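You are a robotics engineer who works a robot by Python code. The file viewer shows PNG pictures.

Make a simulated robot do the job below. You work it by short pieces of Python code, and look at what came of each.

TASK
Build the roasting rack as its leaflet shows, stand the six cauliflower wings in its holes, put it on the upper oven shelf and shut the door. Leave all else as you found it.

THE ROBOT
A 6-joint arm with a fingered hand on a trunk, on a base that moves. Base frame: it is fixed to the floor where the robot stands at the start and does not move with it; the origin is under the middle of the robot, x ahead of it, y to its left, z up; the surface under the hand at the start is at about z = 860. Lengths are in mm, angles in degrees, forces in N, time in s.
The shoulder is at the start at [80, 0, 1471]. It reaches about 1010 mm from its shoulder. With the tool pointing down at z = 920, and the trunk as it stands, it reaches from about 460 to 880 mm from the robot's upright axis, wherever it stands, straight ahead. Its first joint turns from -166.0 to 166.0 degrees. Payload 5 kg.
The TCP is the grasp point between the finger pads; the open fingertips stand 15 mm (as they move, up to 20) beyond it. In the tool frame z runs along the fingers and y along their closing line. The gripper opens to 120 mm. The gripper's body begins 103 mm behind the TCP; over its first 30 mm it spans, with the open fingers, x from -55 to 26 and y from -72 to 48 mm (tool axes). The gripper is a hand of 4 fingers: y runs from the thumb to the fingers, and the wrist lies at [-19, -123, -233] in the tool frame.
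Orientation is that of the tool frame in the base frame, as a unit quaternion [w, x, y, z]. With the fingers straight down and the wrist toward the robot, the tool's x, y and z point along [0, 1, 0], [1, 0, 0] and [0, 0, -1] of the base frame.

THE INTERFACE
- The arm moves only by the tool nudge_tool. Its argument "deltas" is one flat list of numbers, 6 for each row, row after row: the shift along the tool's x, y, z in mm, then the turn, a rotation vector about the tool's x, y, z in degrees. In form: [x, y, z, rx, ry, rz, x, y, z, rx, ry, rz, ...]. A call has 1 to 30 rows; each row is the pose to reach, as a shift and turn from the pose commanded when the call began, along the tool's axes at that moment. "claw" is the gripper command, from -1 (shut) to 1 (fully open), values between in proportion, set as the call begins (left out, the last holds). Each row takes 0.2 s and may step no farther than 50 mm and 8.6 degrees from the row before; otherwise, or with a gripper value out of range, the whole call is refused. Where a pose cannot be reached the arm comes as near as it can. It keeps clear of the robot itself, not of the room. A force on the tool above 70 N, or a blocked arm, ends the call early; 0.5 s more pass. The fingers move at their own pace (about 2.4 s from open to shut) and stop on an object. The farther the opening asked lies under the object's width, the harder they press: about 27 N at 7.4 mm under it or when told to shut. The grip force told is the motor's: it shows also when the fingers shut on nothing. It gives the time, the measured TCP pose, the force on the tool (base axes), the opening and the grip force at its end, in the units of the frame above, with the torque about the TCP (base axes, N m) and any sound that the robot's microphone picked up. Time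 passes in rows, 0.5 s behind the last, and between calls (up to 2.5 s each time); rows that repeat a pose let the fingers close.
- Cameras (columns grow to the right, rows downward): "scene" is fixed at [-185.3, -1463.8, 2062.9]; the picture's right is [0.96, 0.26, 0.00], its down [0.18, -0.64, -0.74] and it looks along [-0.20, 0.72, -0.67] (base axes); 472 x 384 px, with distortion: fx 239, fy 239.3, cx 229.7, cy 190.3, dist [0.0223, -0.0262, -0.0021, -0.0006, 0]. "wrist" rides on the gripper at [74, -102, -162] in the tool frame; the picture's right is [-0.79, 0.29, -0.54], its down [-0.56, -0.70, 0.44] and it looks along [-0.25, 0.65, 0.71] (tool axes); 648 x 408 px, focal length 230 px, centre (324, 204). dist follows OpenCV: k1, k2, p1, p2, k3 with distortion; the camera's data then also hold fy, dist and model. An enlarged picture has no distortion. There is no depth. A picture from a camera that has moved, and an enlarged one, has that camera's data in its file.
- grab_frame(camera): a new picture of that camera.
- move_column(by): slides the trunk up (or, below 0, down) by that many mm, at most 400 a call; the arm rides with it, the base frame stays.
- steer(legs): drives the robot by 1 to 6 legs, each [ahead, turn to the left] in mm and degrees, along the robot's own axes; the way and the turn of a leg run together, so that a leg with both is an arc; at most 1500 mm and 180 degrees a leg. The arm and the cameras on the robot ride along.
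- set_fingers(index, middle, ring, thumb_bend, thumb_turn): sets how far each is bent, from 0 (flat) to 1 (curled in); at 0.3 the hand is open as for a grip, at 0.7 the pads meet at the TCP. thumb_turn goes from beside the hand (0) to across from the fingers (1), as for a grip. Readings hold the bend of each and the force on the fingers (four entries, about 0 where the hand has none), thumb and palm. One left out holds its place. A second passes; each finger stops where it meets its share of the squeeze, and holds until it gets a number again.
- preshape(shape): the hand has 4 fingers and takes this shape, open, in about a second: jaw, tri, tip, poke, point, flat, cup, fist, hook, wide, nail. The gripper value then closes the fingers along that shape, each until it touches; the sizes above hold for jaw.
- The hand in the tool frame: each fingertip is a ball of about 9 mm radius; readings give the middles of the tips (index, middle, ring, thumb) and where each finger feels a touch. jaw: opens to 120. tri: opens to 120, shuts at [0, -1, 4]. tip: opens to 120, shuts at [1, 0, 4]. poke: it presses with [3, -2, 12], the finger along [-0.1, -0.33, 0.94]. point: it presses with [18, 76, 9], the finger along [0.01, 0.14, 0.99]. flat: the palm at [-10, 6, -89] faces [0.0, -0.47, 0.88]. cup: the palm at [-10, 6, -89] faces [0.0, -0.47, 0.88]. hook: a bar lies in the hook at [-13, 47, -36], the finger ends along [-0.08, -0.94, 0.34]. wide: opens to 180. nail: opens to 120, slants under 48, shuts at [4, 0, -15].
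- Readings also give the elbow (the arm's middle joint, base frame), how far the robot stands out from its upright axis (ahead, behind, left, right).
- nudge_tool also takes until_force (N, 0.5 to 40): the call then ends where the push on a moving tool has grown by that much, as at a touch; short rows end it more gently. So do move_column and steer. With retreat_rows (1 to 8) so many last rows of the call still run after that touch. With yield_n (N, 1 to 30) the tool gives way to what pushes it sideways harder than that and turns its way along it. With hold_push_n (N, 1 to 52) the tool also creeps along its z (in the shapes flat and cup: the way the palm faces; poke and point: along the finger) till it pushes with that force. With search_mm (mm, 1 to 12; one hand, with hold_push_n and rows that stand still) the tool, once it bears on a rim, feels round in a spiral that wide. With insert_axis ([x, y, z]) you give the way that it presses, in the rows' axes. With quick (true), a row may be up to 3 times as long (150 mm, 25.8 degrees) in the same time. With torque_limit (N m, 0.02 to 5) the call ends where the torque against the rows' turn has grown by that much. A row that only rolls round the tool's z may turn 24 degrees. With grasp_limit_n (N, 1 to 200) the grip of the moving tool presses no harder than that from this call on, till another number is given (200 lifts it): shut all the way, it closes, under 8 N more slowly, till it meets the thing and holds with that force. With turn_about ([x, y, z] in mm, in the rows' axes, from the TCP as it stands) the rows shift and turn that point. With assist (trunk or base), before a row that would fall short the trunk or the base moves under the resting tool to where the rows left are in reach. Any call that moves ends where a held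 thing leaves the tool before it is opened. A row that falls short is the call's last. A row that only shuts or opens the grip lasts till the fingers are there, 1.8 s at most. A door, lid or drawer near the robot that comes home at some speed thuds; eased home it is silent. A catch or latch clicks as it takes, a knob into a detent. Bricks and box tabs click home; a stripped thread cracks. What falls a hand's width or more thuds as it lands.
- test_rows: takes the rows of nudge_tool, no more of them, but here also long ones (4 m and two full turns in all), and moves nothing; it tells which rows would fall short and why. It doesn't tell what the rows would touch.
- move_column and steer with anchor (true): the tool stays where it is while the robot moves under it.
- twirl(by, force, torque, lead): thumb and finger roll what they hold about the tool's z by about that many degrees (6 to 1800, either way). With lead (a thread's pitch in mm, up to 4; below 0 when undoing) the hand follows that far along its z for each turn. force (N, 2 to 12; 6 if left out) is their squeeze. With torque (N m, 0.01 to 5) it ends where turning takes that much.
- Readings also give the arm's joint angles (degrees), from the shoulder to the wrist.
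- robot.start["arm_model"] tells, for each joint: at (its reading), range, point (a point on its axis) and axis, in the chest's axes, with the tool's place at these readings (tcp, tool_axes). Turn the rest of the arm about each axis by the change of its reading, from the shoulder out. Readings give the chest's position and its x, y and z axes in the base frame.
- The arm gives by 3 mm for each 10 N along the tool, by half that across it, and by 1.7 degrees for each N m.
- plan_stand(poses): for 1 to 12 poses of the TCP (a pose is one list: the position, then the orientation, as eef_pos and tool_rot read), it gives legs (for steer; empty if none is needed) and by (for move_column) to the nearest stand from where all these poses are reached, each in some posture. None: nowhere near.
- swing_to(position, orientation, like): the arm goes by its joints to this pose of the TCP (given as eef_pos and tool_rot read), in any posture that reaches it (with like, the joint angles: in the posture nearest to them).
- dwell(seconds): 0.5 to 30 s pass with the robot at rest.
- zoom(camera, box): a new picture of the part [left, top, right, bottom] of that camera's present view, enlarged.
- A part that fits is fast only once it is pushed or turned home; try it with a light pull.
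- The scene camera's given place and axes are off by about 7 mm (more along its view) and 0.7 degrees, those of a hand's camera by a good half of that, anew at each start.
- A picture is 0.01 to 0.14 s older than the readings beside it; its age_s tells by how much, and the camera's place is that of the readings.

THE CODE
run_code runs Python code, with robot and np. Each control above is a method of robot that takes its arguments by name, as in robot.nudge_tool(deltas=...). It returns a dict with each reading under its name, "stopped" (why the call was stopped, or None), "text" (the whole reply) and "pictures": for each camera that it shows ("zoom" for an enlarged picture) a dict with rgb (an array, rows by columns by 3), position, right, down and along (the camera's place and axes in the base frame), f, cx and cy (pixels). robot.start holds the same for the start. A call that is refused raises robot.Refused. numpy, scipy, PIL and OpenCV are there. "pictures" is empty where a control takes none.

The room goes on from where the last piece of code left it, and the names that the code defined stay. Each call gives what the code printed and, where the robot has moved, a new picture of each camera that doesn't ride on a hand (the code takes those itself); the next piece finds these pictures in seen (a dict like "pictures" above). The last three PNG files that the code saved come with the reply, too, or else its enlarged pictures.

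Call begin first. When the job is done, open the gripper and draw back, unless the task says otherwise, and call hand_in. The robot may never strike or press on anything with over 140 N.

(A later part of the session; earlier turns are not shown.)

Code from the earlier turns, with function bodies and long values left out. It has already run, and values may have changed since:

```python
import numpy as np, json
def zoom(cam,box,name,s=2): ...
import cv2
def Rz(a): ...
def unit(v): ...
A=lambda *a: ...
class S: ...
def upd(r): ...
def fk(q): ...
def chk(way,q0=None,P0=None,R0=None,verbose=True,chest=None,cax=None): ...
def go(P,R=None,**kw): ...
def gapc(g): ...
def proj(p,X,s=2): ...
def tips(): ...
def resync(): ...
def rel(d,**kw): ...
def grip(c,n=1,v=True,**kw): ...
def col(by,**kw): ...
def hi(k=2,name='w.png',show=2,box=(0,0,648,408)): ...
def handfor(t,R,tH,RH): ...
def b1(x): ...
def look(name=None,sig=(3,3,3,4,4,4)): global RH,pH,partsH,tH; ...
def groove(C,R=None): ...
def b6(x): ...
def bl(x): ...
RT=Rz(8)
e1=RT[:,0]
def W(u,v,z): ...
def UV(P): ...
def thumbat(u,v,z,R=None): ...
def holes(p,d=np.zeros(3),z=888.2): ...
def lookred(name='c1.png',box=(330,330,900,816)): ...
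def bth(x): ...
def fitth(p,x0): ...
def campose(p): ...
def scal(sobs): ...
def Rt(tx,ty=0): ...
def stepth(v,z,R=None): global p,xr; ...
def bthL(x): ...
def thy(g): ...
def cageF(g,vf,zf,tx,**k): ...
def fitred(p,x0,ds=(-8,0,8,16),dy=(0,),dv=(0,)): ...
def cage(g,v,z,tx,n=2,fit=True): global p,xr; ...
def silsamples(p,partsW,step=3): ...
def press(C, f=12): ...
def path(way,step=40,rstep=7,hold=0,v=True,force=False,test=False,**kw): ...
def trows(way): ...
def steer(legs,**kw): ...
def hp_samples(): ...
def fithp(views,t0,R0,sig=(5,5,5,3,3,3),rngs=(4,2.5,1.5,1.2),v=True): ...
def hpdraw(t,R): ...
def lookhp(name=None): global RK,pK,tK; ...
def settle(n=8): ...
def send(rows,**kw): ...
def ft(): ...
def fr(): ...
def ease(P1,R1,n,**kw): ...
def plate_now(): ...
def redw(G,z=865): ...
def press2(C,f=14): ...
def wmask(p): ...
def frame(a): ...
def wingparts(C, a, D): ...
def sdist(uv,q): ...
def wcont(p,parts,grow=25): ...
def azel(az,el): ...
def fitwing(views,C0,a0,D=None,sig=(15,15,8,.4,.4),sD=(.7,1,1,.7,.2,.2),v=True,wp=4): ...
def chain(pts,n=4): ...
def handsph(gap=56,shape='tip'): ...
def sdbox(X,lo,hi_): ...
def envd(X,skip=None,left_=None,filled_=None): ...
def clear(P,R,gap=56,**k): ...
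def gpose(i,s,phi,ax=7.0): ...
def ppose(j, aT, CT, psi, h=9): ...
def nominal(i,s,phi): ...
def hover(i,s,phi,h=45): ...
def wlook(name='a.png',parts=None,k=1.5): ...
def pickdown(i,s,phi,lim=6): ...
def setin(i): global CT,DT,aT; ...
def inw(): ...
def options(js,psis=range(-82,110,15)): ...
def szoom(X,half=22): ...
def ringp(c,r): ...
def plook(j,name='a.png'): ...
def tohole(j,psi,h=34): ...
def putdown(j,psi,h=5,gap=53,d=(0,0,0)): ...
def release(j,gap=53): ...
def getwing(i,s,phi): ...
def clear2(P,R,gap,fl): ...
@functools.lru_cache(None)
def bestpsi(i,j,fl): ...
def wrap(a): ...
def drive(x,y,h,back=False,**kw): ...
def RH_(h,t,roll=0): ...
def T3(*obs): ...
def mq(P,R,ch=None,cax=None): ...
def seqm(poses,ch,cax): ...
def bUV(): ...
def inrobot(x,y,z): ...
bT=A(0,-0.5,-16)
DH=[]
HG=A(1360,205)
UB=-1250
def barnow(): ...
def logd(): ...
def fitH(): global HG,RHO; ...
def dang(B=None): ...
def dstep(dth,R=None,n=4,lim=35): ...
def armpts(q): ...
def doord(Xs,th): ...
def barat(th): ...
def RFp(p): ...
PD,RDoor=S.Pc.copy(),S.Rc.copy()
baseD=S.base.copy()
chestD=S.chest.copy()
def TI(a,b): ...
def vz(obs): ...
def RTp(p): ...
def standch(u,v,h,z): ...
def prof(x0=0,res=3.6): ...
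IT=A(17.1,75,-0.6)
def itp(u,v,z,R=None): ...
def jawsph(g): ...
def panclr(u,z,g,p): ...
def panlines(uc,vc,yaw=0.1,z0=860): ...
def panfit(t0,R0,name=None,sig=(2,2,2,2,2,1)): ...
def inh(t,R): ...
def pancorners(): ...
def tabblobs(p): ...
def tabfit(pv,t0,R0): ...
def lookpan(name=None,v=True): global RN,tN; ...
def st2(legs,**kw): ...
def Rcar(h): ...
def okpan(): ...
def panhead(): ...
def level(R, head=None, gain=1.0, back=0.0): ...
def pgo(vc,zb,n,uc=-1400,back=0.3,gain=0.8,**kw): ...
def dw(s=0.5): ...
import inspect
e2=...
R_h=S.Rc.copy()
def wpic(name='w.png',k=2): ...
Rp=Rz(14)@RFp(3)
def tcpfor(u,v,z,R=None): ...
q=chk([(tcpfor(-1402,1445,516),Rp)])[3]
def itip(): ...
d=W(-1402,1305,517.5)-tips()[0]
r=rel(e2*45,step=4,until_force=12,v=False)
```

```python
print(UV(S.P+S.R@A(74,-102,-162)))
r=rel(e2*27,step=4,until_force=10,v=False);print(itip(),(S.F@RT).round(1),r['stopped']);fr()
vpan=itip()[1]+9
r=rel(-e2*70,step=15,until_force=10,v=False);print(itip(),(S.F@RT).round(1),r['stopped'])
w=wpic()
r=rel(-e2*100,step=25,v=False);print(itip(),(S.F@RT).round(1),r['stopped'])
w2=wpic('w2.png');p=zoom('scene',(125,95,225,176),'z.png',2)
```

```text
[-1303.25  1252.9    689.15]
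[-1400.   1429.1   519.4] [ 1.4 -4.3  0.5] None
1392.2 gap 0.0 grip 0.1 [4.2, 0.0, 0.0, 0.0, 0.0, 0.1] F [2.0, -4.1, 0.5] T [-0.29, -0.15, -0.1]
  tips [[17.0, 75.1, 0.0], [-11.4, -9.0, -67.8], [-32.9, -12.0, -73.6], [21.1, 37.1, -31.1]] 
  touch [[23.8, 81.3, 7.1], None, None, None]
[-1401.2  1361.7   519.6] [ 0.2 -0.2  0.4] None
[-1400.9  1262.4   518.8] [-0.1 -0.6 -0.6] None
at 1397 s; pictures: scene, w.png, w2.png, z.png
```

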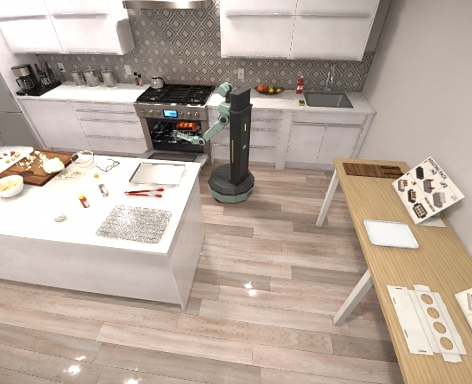

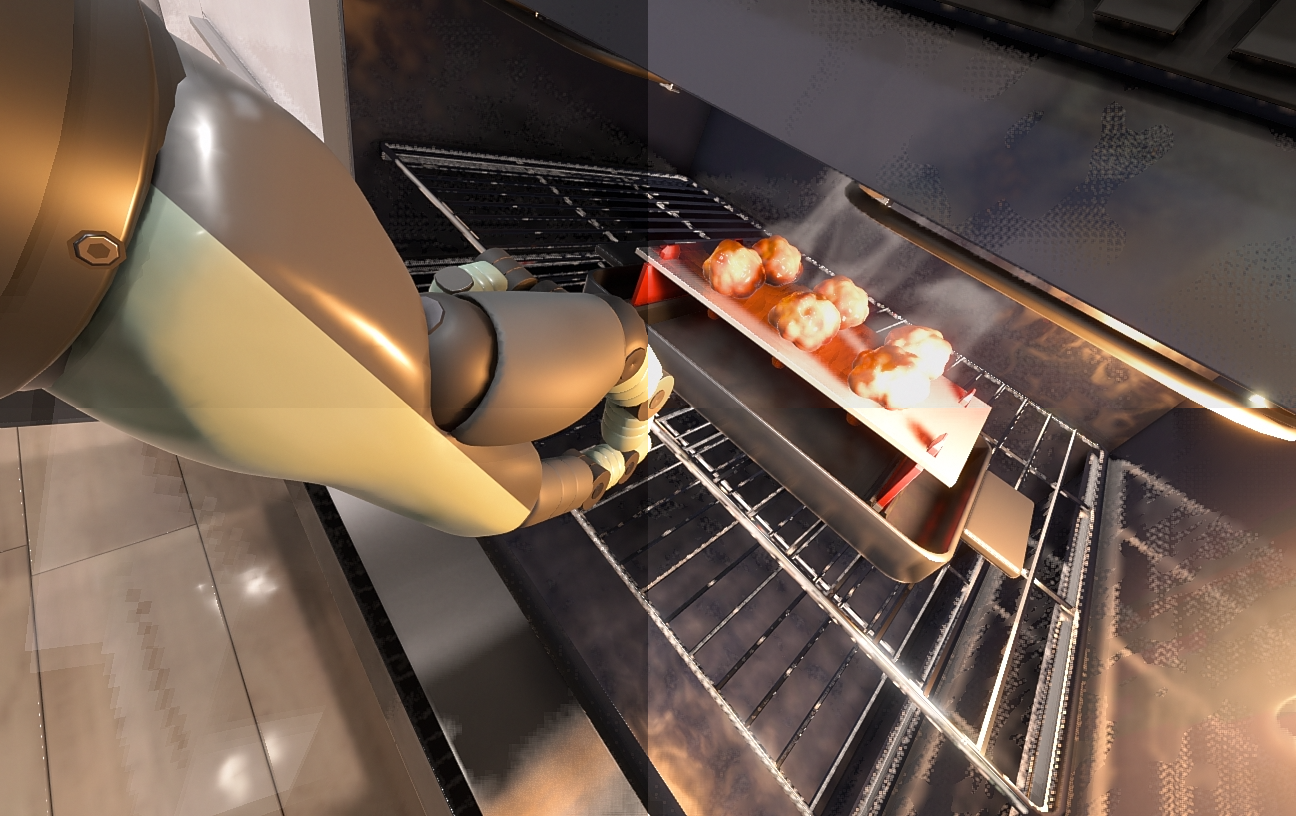

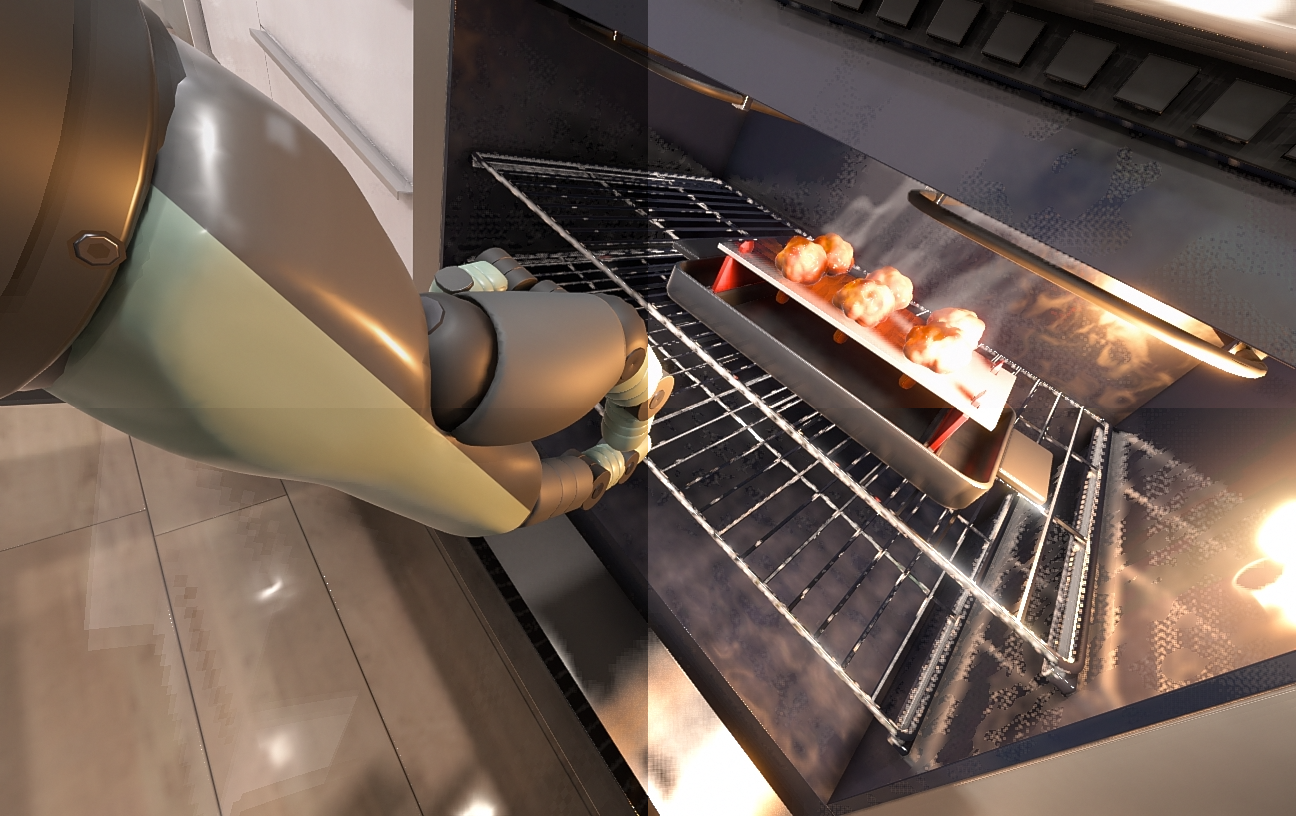

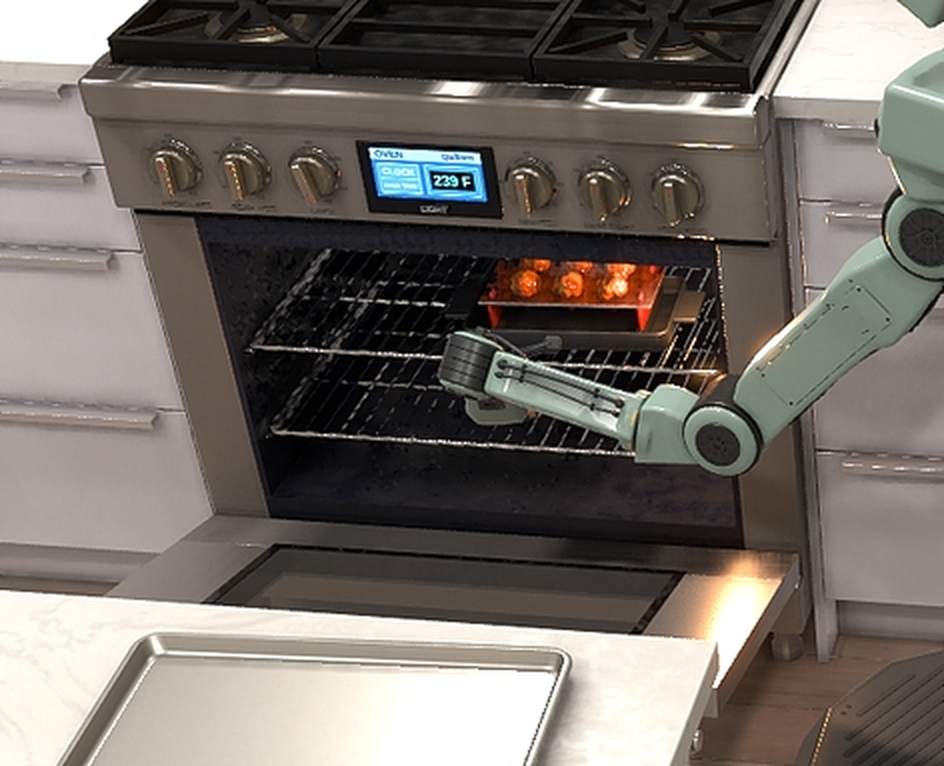

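```python
x0,y0,x1,y1=648-535,408-270,648-325,408-105
p=robot.zoom(camera='wrist',box=[x0-10,y0,x1+20,y0+151])['pictures']['zoom']
im=cv2.rotate(p['rgb'],cv2.ROTATE_180);im=cv2.resize(im,None,fx=2,fy=2,interpolation=cv2.INTER_CUBIC);cv2.imwrite('c.png',cv2.cvtColor(im,cv2.COLOR_RGB2BGR))
p=zoom('scene',(168,116,208,148),'z.png',2)
print(baseD,chestD,UV(PD),RT.T@RDoor,bT,HG,RHO,DH[:2],DH[-1])
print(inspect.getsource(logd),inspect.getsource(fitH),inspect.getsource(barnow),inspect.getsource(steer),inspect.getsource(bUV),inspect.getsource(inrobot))
```

```text
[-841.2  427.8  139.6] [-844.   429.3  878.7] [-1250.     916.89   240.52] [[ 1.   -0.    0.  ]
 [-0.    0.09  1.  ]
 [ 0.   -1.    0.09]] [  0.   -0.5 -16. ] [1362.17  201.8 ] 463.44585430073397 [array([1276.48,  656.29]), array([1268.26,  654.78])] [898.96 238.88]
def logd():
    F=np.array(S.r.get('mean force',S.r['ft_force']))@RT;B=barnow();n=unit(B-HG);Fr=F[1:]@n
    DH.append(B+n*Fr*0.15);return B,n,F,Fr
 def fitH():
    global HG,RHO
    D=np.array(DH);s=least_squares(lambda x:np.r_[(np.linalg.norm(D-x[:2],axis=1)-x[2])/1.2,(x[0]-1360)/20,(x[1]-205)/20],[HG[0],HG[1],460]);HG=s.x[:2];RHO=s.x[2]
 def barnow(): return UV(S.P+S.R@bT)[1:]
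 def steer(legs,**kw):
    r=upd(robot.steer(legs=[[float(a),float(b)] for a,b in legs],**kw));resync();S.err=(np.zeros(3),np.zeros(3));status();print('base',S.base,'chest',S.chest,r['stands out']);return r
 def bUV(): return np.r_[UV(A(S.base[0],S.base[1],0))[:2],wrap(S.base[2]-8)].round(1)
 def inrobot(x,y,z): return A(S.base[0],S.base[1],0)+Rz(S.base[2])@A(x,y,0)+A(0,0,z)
at 1397 s; pictures: c.png, z.png
```

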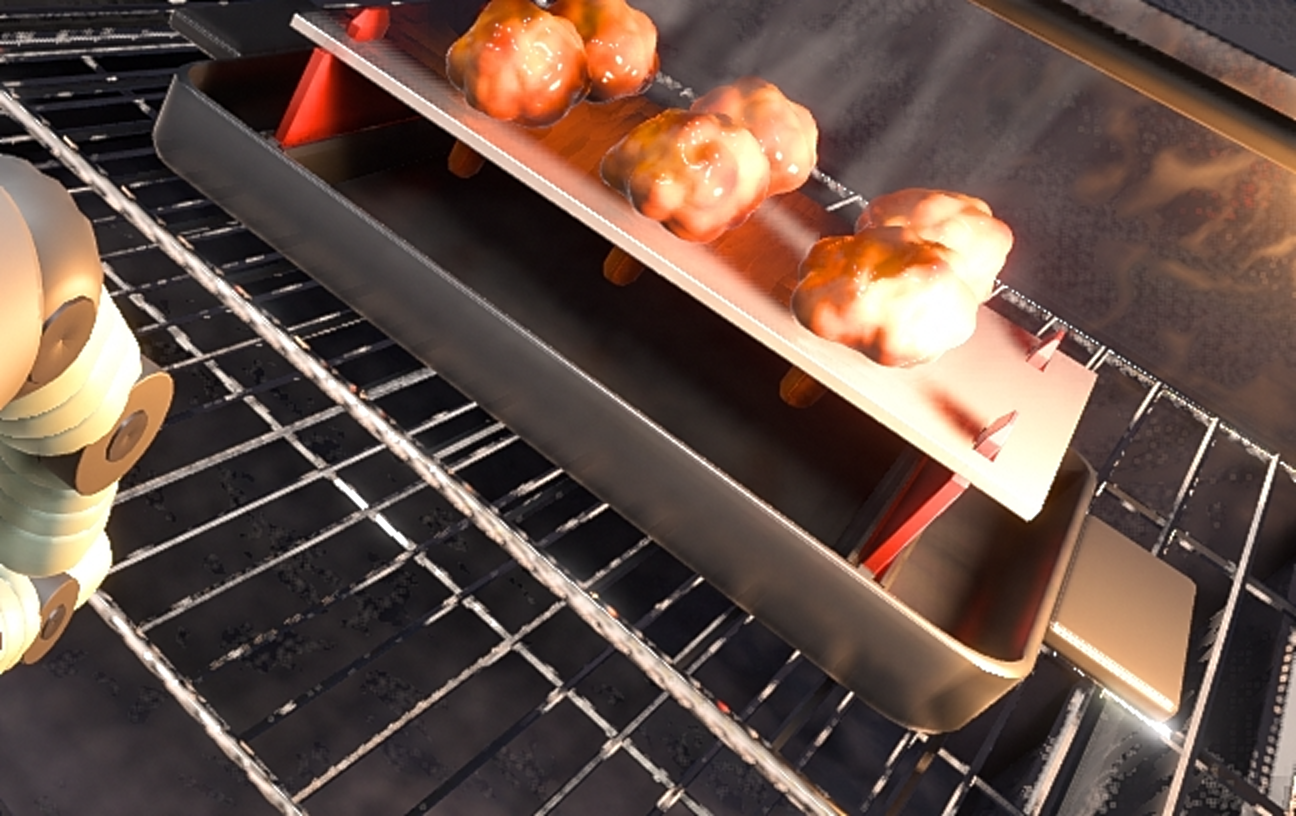

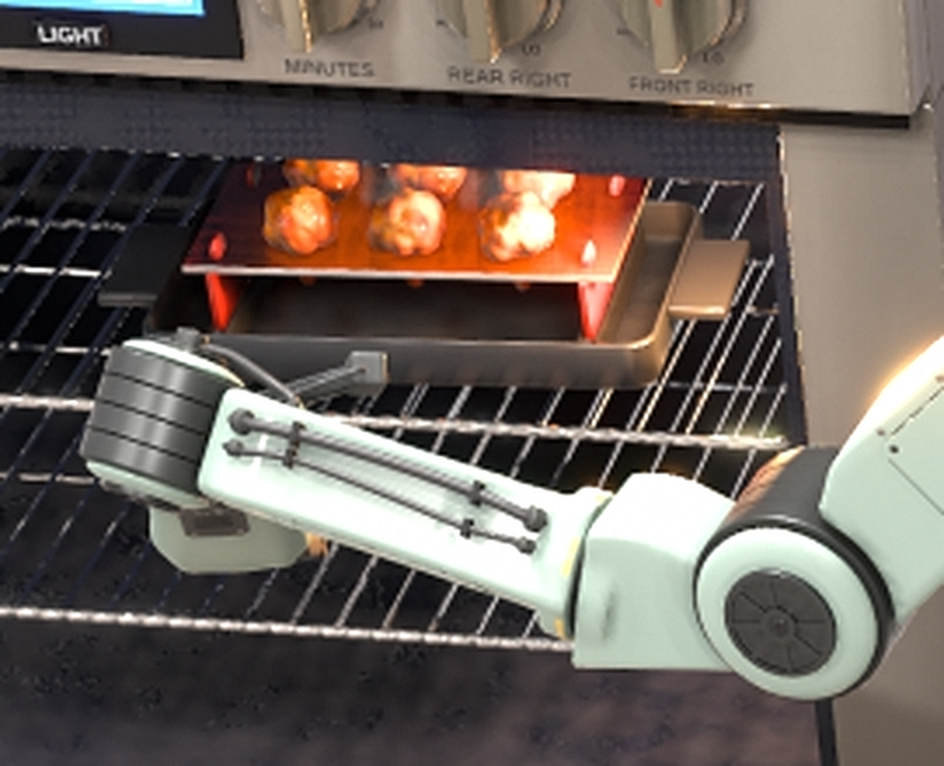

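```python
def doorposes(p0,p1,ub=-1250):
    out=[];R=RFp(p0);B=barat(75)+e1*(ub-UB);out.append((B-R@bT-R@A(0,0,100),R))
    for th in (75,62,50,38,25,12,0):
        R=RFp(p1+(p0-p1)*th/75);out.append((barat(th)+e1*(ub-UB)-R@bT,R))
    out.append((out[-1][0]-R@A(0,0,100),R))
    return out
print(dang(DH[-1]),UV(barat(75)))
for (u,v,h) in [(-773.5,540.7,131.5),(-740,580,135),(-720,620,140),(-700,660,145),(-700,600,140),(-760,600,135)]:
    res=[]
    for zc in (830,880,930):
        for p1 in (5,25):
            ch,cax=standch(u,v,h,zc);m=seqm(doorposes(5,p1),ch,cax);res.append(m[0])
    print(u,v,h,res,'door corner',round(np.hypot(u+1063,v-858)),'island',round(np.hypot(u+848,v-205)))
ch,cax=standch(-740,580,135,880);print(seqm(doorposes(5,25),ch,cax));print(S.q,S.r['stands out'])
```

```text
74.74761478168809 [-1250.     900.99   236.67]
-773.5 540.7 131.5 [25, 28, 29, 31, 16, 16] door corner 430 island 344
-740 580 135 [22, 26, 26, 31, -1, -1] door corner 426 island 390
-720 620 140 [19, 24, 21, 21, -1, -1] door corner 417 island 434
-700 660 145 [16, 20, -1, -1, -1, -1] door corner 413 island 478
-700 600 140 [21, 26, -1, -1, -1, -1] door corner 445 island 422
-760 600 135 [20, 23, 24, 28, -1, -1] door corner 398 island 405
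(31, array([-52.,  22.,   0.,  41., -58., -82., -63.]), array([ -13.,   29.,    0.,   83.,  -65.,  -66., -121.]))
[ -22.8   37.     0.    65.4  -51.6  -79.8 -112.7] [817.0, 296.0, 338.0, 338.0]
at 1397 s; pictures: none, as the robot has not moved
```

```python
def bodysph(P,R,q,chest,cax):
    p,r,pts,axs=fk(q);X=chest+pts@cax.T
    s=[(*(X[i]+(X[i+1]-X[i])*a),rad) for i,rad in((1,75),(2,70),(3,55),(4,58)) for a in np.linspace(0,1,6)]
    H=handsph(120,'tip');s=np.array(s);return np.r_[s,np.c_[P+H[:,:3]@R.T,H[:,3]]]
def clear(sp,th=75):
    U=sp[:,:3]@RT;r=sp[:,3]
    return dict(island=round((sdbox(U,(-3000,-900,0),(-848,205,930))-r).min()),rng=round((sdbox(U,(-1975,1290,0),(-1063,2000,960))-r).min()),cab=round((sdbox(U,(-4000,1380,0),(2000,2000,960))-r).min()),door=round((doord(sp[:,:3],th)-r).min()))
def simdrive(sp,legs,b0=None):
    b=A(*S.base) if b0 is None else b0.copy();L=np.c_[(sp[:,:3]-A(b[0],b[1],0))@Rz(b[2]),sp[:,3]]
    for a,t in legs:
        worst={}
        for k in range(20):
            b[2]+=t/40;b[:2]+=a/20*A(np.cos(np.radians(b[2])),np.sin(np.radians(b[2])));b[2]+=t/40
            c=clear(np.c_[L[:,:3]@Rz(b[2]).T+A(b[0],b[1],0),L[:,3]]);U=UV(A(b[0],b[1],0))
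            c['b-door']=round(float(sdbox(A(U[0],U[1],250)[None],(-1975,858,0),(-1063,2000,900))[0]));c['b-isl']=round(float(sdbox(A(U[0],U[1],250)[None],(-3000,-900,0),(-848,205,930))[0]))
            for n in c: worst[n]=min(worst.get(n,9999),c[n])
        print((a,t),'->',U[:2].round(0),round(b[2]-8,1),worst)
Rt=Rz(35)@RFp(5);Pt=W(-1280,1130,600)
w_=chk([(W(-1400,1180,600),S.Rc),(Pt,Rt)]);qt=w_[3]
sp=bodysph(Pt,Rt,qt,S.chest,S.cax);print(clear(sp))
simdrive(sp,[(-260,0),(0,-35),(-290,0),(0,47),(405,0),(0,-27)])
```

```text
chk err 0.1 margin 27 jump 13 [ -32.94    5.55    0.    113.78  -46.37  -82.22 -131.93]
{'island': 655, 'rng': 140, 'cab': 230, 'door': 192}
(-260, 0) -> [-473.  766.] 149.9 {'island': 527, 'rng': 147, 'cab': 237, 'door': 183, 'b-door': 377, 'b-isl': 673}
(0, -35) -> [-473.  766.] 114.9 {'island': 541, 'rng': 142, 'cab': 65, 'door': 188, 'b-door': 598, 'b-isl': 675}
(-290, 0) -> [-351.  503.] 114.9 {'island': 493, 'rng': 215, 'cab': 79, 'door': 331, 'b-door': 606, 'b-isl': 580}
(0, 47) -> [-351.  503.] 161.9 {'island': 172, 'rng': 414, 'cab': 343, 'door': 232, 'b-door': 796, 'b-isl': 580}
(405, 0) -> [-735.  628.] 161.9 {'island': 175, 'rng': 536, 'cab': 626, 'door': 210, 'b-door': 400, 'b-isl': 438}
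(0, -27) -> [-735.  628.] 134.9 {'island': 304, 'rng': 263, 'cab': 353, 'door': 157, 'b-door': 400, 'b-isl': 438}
at 1397 s; pictures: none, as the robot has not moved
```

```python
S.learn=True
path([(W(-1400,1180,600),S.Rc),(Pt,Rt)],step=35,rstep=5,test=True)
upd(robot.preshape(shape='jaw'));grip(gapc(40),v=False);ft()
sp=bodysph(S.P,S.R,S.q,S.chest,S.cax)
legs=[(-300,0),(0,-30),(-330,0)]
simdrive(sp,legs+[(0,46),(480,0),(0,-31)])
st2(legs)
```

```text
t 1399.0 P [-1424.8   941.2   599.8] err [ 0.01  0.34 -0.2 ] [0.52 0.14 0.17] F [-1.   0.2  0. ] T [0.0, 0.04, 0.01] gap 0.0 grip 0.1 q [ -33.    5.    0.  114.  -47.  -82. -132.] stop None {}
1402.0 [0.57, 0.56, 0.56, 0.57, 1.0] [[8.4, 27.7, 5.0], [-14.0, 28.5, 4.9], [-36.1, 30.5, 0.6], [-0.3, -29.5, 4.9]] [0.1, 0.0, 0.1, 0.0, 0.0, 0.0] 38.2
(-300, 0) -> [-438.  746.] 149.9 {'island': 506, 'rng': 147, 'cab': 237, 'door': 182, 'b-door': 378, 'b-isl': 673}
(0, -30) -> [-438.  746.] 119.9 {'island': 518, 'rng': 181, 'cab': 117, 'door': 188, 'b-door': 635, 'b-isl': 679}
(-330, 0) -> [-274.  460.] 119.9 {'island': 480, 'rng': 230, 'cab': 131, 'door': 320, 'b-door': 646, 'b-isl': 625}
(0, 46) -> [-274.  460.] 165.9 {'island': 140, 'rng': 498, 'cab': 419, 'door': 299, 'b-door': 884, 'b-isl': 628}
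(480, 0) -> [-739.  577.] 165.9 {'island': 120, 'rng': 632, 'cab': 706, 'door': 277, 'b-door': 429, 'b-isl': 387}
(0, -31) -> [-739.  577.] 134.9 {'island': 222, 'rng': 314, 'cab': 404, 'door': 156, 'b-door': 429, 'b-isl': 387}
steer [(-300, 0), (0, -30), (-330, 0)] dt 5.9 [-270.4  464.4  120. ] F [0.7, 0.6, -0.3] chest off [-2.9  1.1] None
at 1408 s; pictures: scene
```

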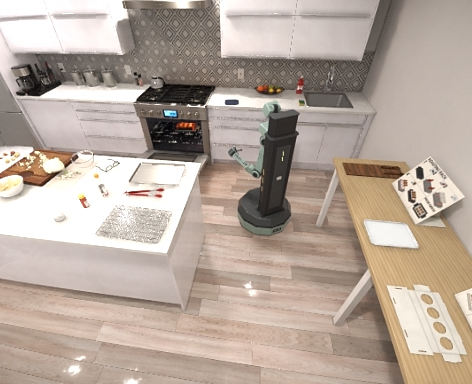

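```python
p=zoom('scene',(125,95,225,176),'z.png',2)
X=W(-740,580,0);drive(X[0],X[1],143);print(bUV(),UV(S.P).round(1),UV(S.chest))
```

```text
[[  0.   46.2]
 [483.6   0. ]
 [  0.  -31.2]]
t 1415.2 P [-1363.4   773.9   599.2] err [0. 0. 0.] [0. 0. 0.] F [0.7 0.8 0.3] T [-0.03, 0.01, 0.0] gap 38.4 grip 0.0 q [ -33.    5.    0.  114.  -47.  -82. -132.] stop None {}
base [-810.8  471.9  142.8] chest [-812.   474.1  970.4] [654.0, 296.0, 338.0, 338.0]
[-737.2  580.1  134.8] [-1242.4   956.1   599.2] [-738.12  582.49  970.4 ]
at 1415 s; pictures: scene, z.png
```

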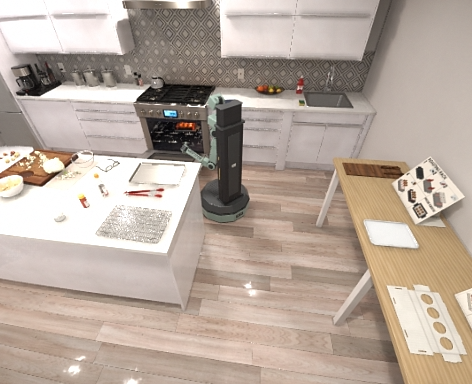

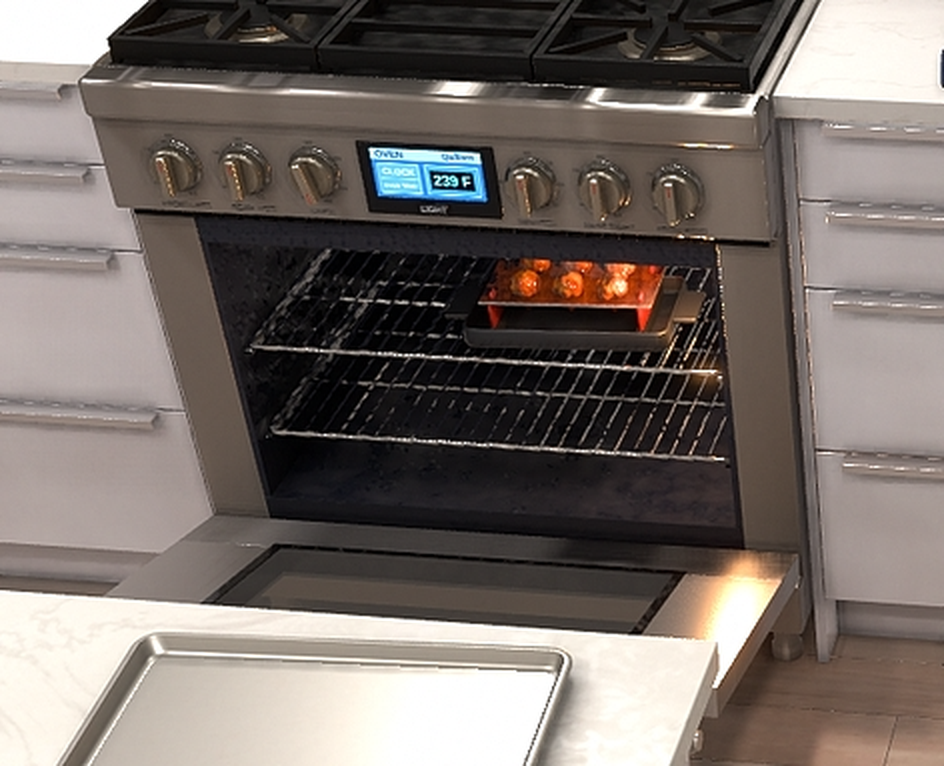

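```python
Pa=PD-RDoor@A(0,0,115);print(UV(Pa))
P1=W(-1250,790,590)
path([(P1,RDoor)],step=35,rstep=5,test=True)
col(-90)
w_=chk([(Pa,RDoor)]);print(clear(bodysph(Pa,RDoor,w_[3],S.chest,S.cax)))
path([(Pa,RDoor)],step=30,test=True,hold=2)
w=hi(2,None)
pts=[W(u,*DH[-1]) for u in range(-1500,-1099,50)]
im=w['rgb'].copy()
for dz in (-14.5,0,14.5):
    for x,y in proj(w,np.array(pts)+A(0,0,dz)): cv2.circle(im,(int(round(x)),int(round(y))),2,(0,255,0) if dz==0 else (255,0,0),-1)
cv2.imwrite('w.png',cv2.cvtColor(cv2.rotate(im,cv2.ROTATE_180),cv2.COLOR_RGB2BGR))
```

```text
[-1250.     802.33   230.5 ]
t 1416.7 P [-1348.9   608.2   588.8] err [-1.12 -0.15 -1.2 ] [0.27 0.21 0.53] F [ 0.1  0.6 -0.4] T [0.03, 0.0, 0.04] gap 38.4 grip 0.0 q [ -56.   17.    0.   96.  -63. -110. -105.] stop None {}
t 1418.3 P [-1349.    607.    500.1] err [-1.12 -0.15 -1.2 ] [0.27 0.21 0.53] F [ 0.3 -0.4  0.4] T [-0.02, 0.01, -0.02] gap 38.4 grip 0.1 q [ -56.   17.    0.   96.  -63. -111. -105.] stop None {}
chk err 0.0 margin 7 jump 14 [-54.55  23.22   0.    39.59 -57.39 -83.21 -62.08]
{'island': 296, 'rng': 465, 'cab': 555, 'door': 50}
t 1420.7 P [-1349.5   618.8   228.9] err [-0.   -1.76 -1.6 ] [ 0.28 -0.   -0.04] F [ 0.4 -0.1  0. ] T [-0.02, -0.03, -0.02] gap 38.4 grip 0.2 q [-55.  24.   0.  38. -58. -83. -61.] stop None {'mean force': [-0.11, -0.22, -0.86]}
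at 1421 s; pictures: scene, w.png
```

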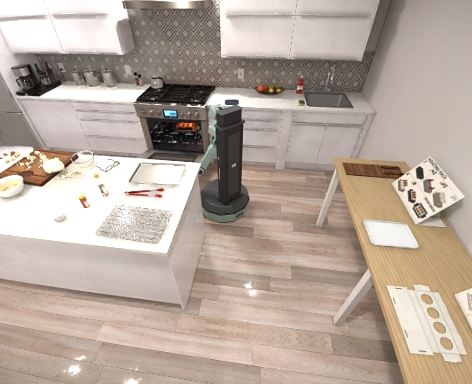

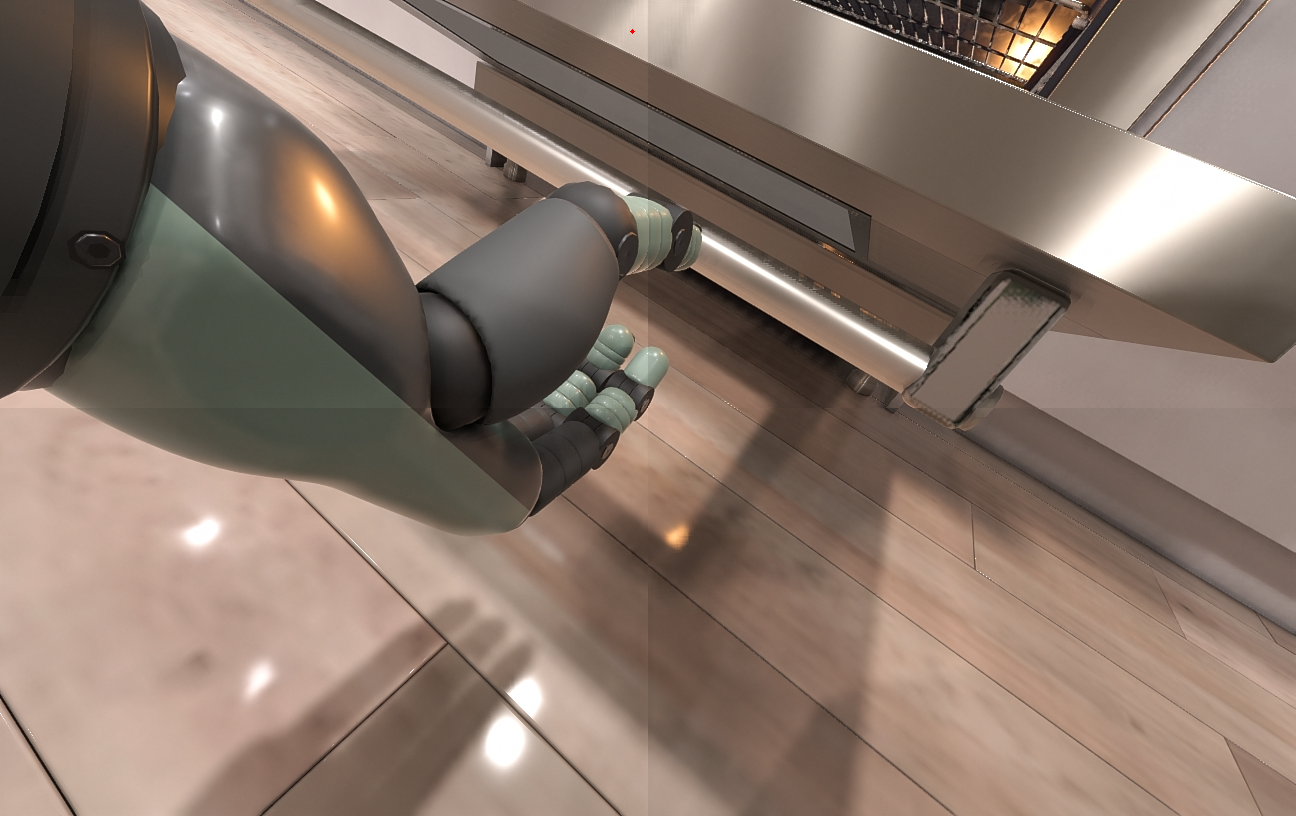

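```python
im=w['rgb'].copy()
cam=np.array(w['position']);B=W(-1250,*DH[-1]);d=B-cam;d=d-e1*(d@e1);n=unit(np.cross(e1,d))
for dz in (-14.5,0,14.5):
    for x,y in proj(w,np.array(pts)+n*dz,1): cv2.circle(im,(int(round(x)),int(round(y))),2,(0,255,0) if dz==0 else (255,0,0),-1)
print(proj(w,np.array(pts),1),w['f'],w['cx'],w['rgb'].shape)
cv2.imwrite('w.png',cv2.cvtColor(cv2.rotate(im,cv2.ROTATE_180),cv2.COLOR_RGB2BGR))
```

```text
[[845.16 722.09]
 [796.16 693.68]
 [743.26 663.02]
 [685.99 629.81]
 [623.77 593.75]
 [555.94 554.43]
 [481.7  511.39]
 [400.1  464.09]
 [309.99 411.85]] 460.9 648.0 (816, 1296, 3)
at 1421 s; pictures: w.png
```

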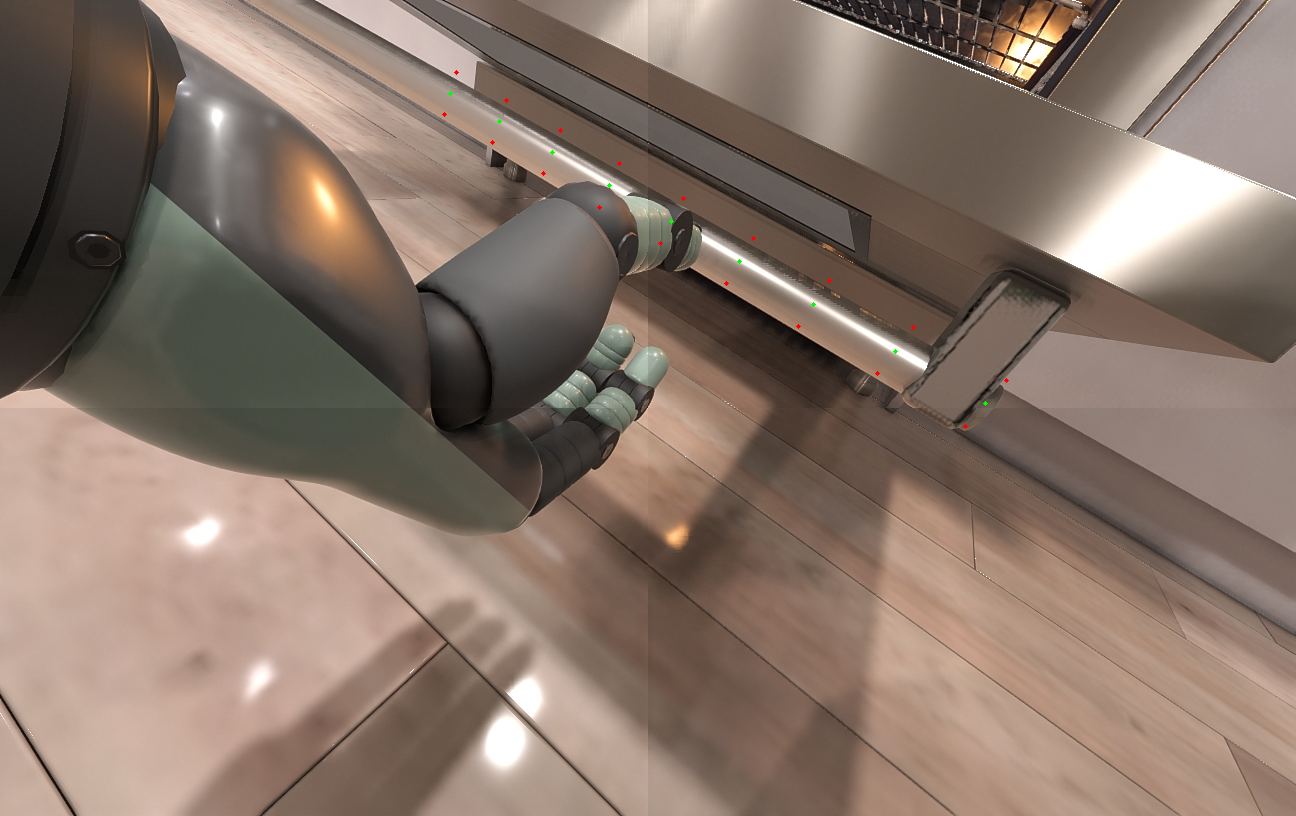

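```python
r=go(PD-RDoor@A(0,0,45),RDoor,step=15,hold=1,v=False,until_force=8);print(UV(S.P).round(1),r['stopped'])
r=go(PD-RDoor@A(0,0,1),RDoor,step=4,hold=1,v=False,until_force=4);print(UV(S.P).round(1),r['stopped']);fr()
if not r['stopped']:
    S.learn=False
    grip(gapc(5),n=8,grasp_limit_n=15);fr()
w=wpic()
```

```text
[-1250.2   872.2   237.8] None
[-1249.9   916.1   241.4] None
1426.5 gap 38.4 grip 0.1 [0.0, 0.0, 0.1, 0.1, 0.0, 0.0] F [0.0, 0.3, 0.7] T [0.0, -0.04, 0.0]
  tips [[8.4, 27.7, 5.0], [-14.0, 28.5, 4.9], [-36.1, 30.5, 0.6], [-0.3, -29.5, 4.9]] 
  touch None
t 1429.0 P [-1365.4   734.9   240.1] err [-0.12  1.84 -0.57] [ 0.08  0.08 -0.22] F [-1.1  2.1  0.9] T [0.03, 0.07, -0.07] gap 8.7 grip 14.6 q [-41.  21.   0.  46. -62. -75. -72.] stop None {'mean force': [-0.06, 1.63, -0.15], 'touch': [[9.6, 15.4, -18.0], None, [-36.0, 9.3, -12.4], [1.2, -11.3, -16.5]]}
1429.0 gap 8.7 grip 14.6 [11.1, 0.1, 2.2, 0.1, 11.3, 0.1] F [-0.06, 1.63, -0.15] T [0.03, 0.07, -0.07]
  tips [[8.0, 9.0, 3.7], [-14.2, 8.2, 1.6], [-34.9, 6.9, -0.6], [-0.5, -9.4, 1.3]] 
  touch [[9.6, 15.4, -18.0], None, [-36.0, 9.3, -12.4], [1.2, -11.3, -16.5]]
at 1429 s; pictures: scene, w.png
```

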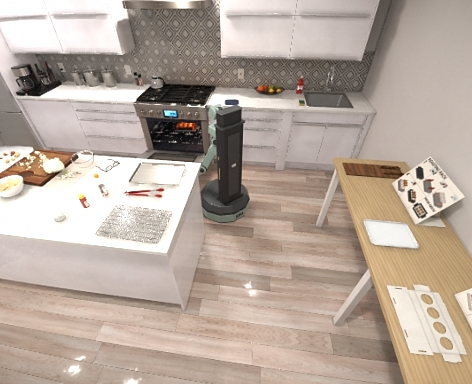

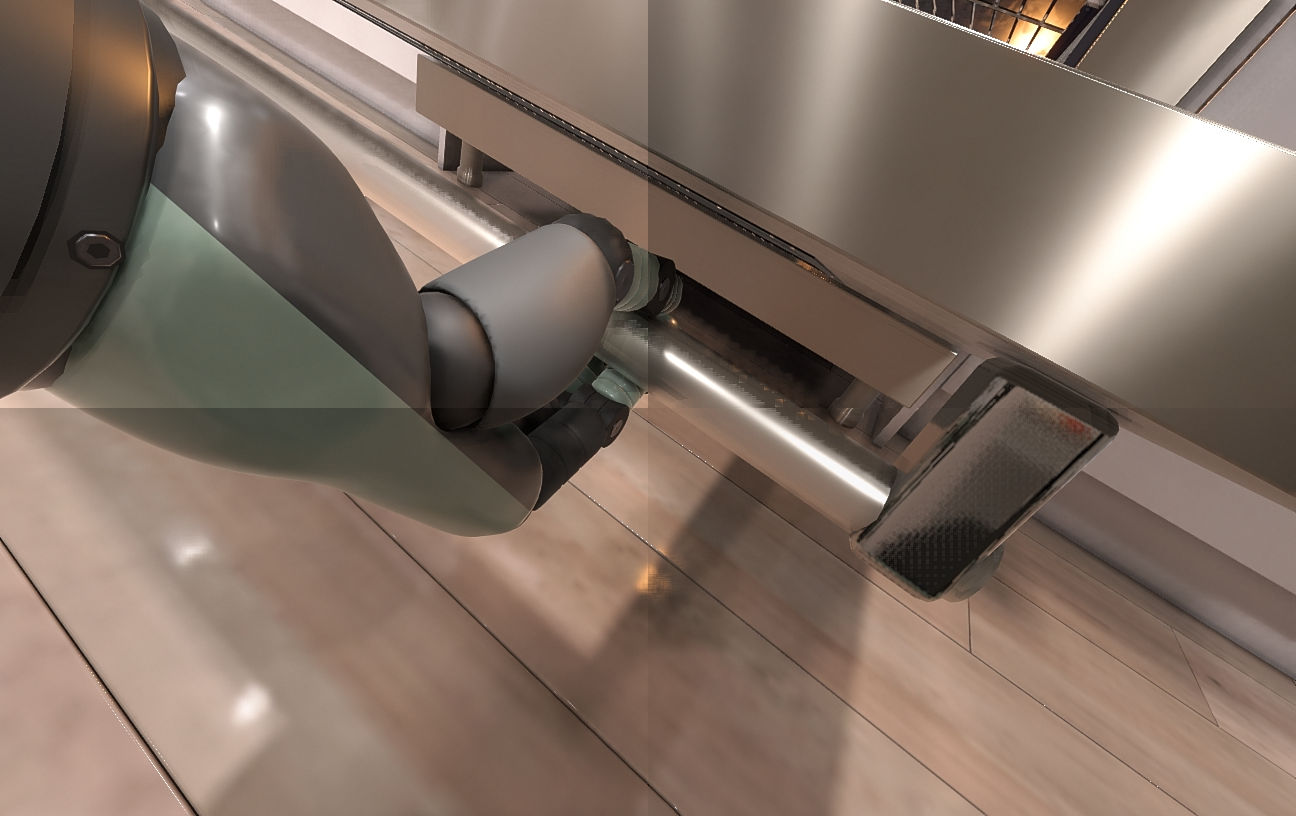

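```python
print(chk(doorposes(5,15)[2:]),trows(doorposes(5,15)[2:]))
pit=lambda th:RFp(15-10*max(th,0)/75)
for k in range(4):
    a=dang();r=dstep(-7,pit(a-7),n=4,lim=25)
    if r['stopped']: break
fr()
```

```text
chk err 0.1 margin 29 jump 10 [ -12.76   31.82    0.     88.31  -53.83  -76.05 -131.15]
(0.06323667201505959, 29.260169914529115, np.float64(10.397054867018483), array([ -12.76,   31.82,    0.  ,   88.31,  -53.83,  -76.05, -131.15])) (True, 'every row is in reach')
ang 67.7 B [909.5 295.7] Fr -3.5 Ft 4.6 Fu 0.3 gap 8.2 H [1362.  203.] 463 None []
ang 61.2 B [923.6 346.6] Fr -1.5 Ft 0.7 Fu -0.0 gap 5.8 H [1362.  203.] 462 stopped in row 5: the held thing left the tool; the commanded pose is now the measured one []
1435.2 gap 5.8 grip 0.1 [2.2, 0.1, 0.0, 0.0, 0.0, 0.0] F [-0.2, 1.2, -1.1] T [0.04, 0.02, 0.01]
  tips [[6.9, 12.3, 5.2], [-14.0, 10.8, 4.5], [-34.8, 11.9, 0.1], [-0.3, -12.9, 3.4]] 
  touch [[8.5, 17.4, -20.7], None, None, None]
at 1435 s; pictures: scene
```

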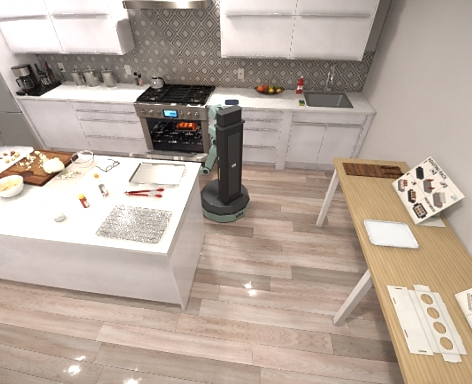

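```python
w=wpic('w0.png');grip(-1,n=5,grasp_limit_n=15);fr();w=wpic()
```

```text
t 1436.9 P [-1368.4   758.1   348.7] err [-0.2  1.6  0.6] [-0.16  0.01 -0.32] F [-1.4  4.2  1. ] T [-0.07, -0.01, -0.09] gap 3.0 grip 15.0 q [-38.  15.   0.  73. -60. -83. -91.] stop None {'mean force': [-0.63, 1.98, 0.74], 'touch': [[9.7, 16.6, -20.9], None, [-38.2, 17.2, -20.3], [0.9, -8.9, -23.5]]}
1436.9 gap 3.0 grip 15.0 [10.8, 0.1, 3.4, 0.0, 15.7, 0.1] F [-0.63, 1.98, 0.74] T [-0.07, -0.01, -0.09]
  tips [[7.4, 11.3, 4.6], [-13.6, 4.7, 1.9], [-35.0, 6.4, -0.7], [0.3, -7.3, 1.9]] 
  touch [[9.7, 16.6, -20.9], None, [-38.2, 17.2, -20.3], [0.9, -8.9, -23.5]]
at 1437 s; pictures: scene, w0.png, w.png
```

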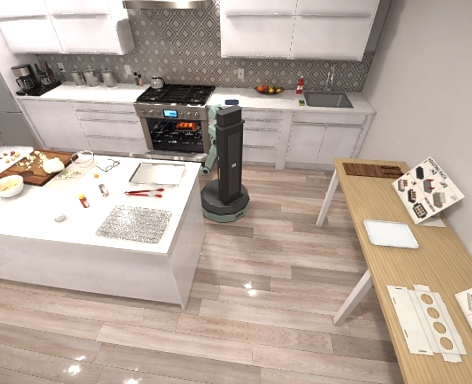

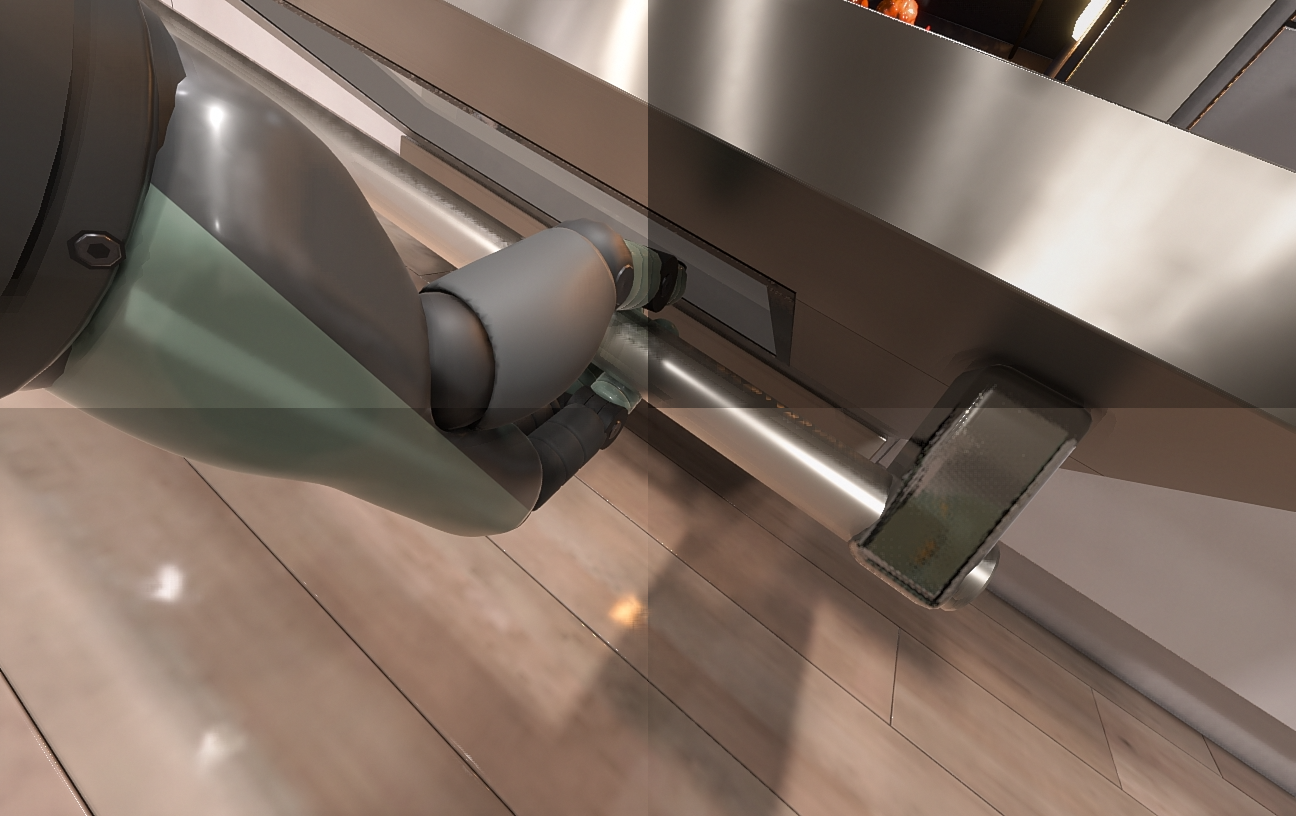

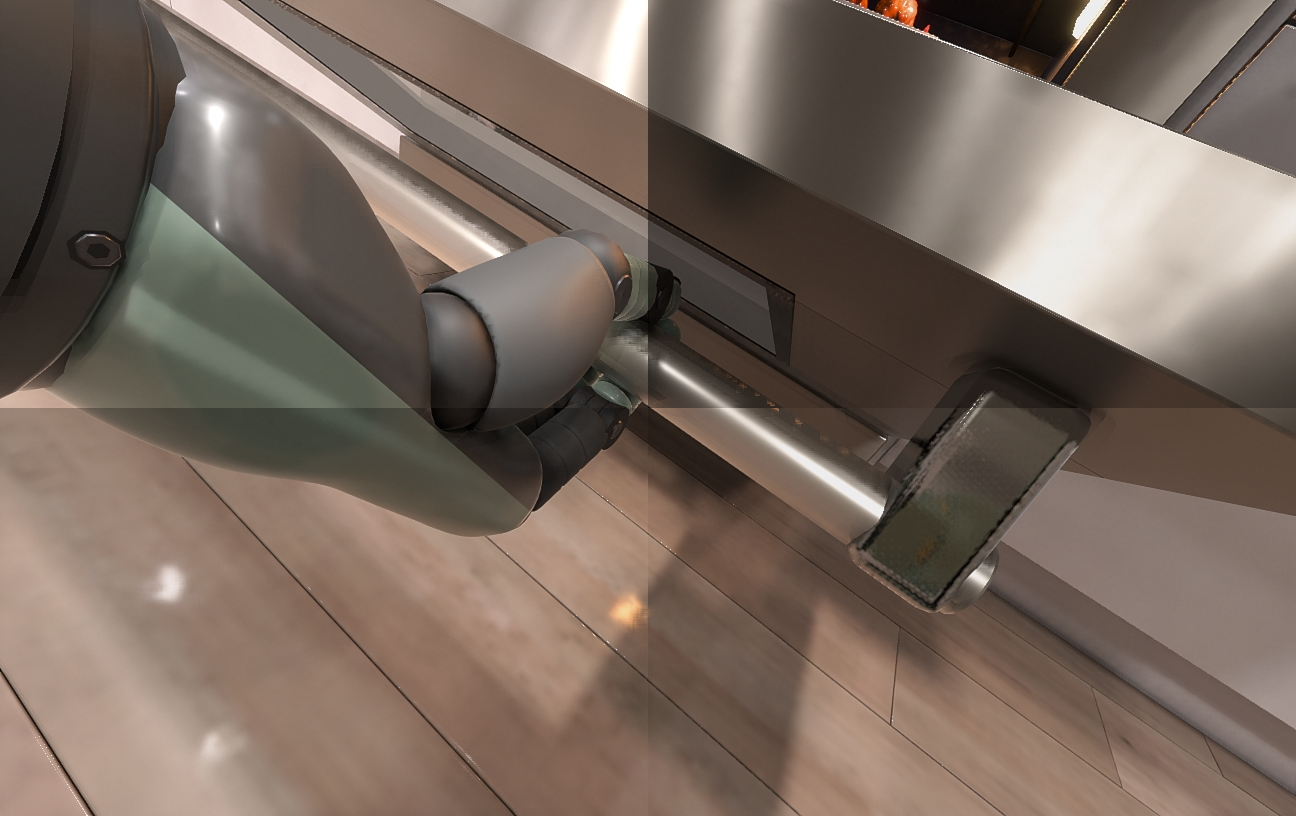

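```python
del DH[-2:];fitH();bT=A(0,1.5,-21)
fitH_=fitH
def fitH(): pass
for k in range(10):
    a=dang()
    if a<14: break
    d=min(7,a-12);r=dstep(-d,pit(a-d),n=4,lim=25);print('   ',r['grip_force'],r.get('touch'))
    if r['stopped']: break
fr();w=wpic()
```

```text
ang 54.5 B [942.6 395.9] Fr -3.3 Ft 4.5 Fu 1.0 gap 2.9 H [1362.  202.] 463 None []
    14.9 [[10.4, 19.0, -25.4], None, [-38.2, 18.9, -23.6], [0.6, -6.8, -24.5]]
ang 47.3 B [970.6 446.4] Fr -6.2 Ft 4.9 Fu 1.3 gap 1.9 H [1362.  202.] 463 None []
    15.3 [[10.0, 19.0, -27.3], None, [-37.9, 18.8, -24.7], [2.0, -6.9, -26.4]]
ang 40.6 B [1003.   490.1] Fr -6.8 Ft 4.3 Fu -1.0 gap 2.0 H [1362.  202.] 463 None []
    15.4 [[11.2, 19.7, -29.4], None, [-38.3, 18.0, -27.5], [0.7, -6.1, -29.1]]
ang 38.1 B [1015.5  505.9] Fr -3.4 Ft 0.2 Fu 0.1 gap 2.0 H [1362.  202.] 463 stopped in row 2: the held thing left the tool; the commanded pose is now the measured one []
    15.4 [[11.8, 21.3, -33.7], None, None, None]
1447.1 gap 2.0 grip 15.4 [3.6, 0.0, 0.1, 0.1, 0.1, 0.0] F [-0.2, 2.4, -2.4] T [0.11, 0.08, 0.02]
  tips [[8.0, 9.8, 4.1], [-14.1, 6.3, 3.2], [-34.9, 4.3, -1.1], [0.0, -0.5, 1.1]] 
  touch [[11.8, 21.3, -33.7], None, None, None]
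at 1447 s; pictures: scene, w.png
```

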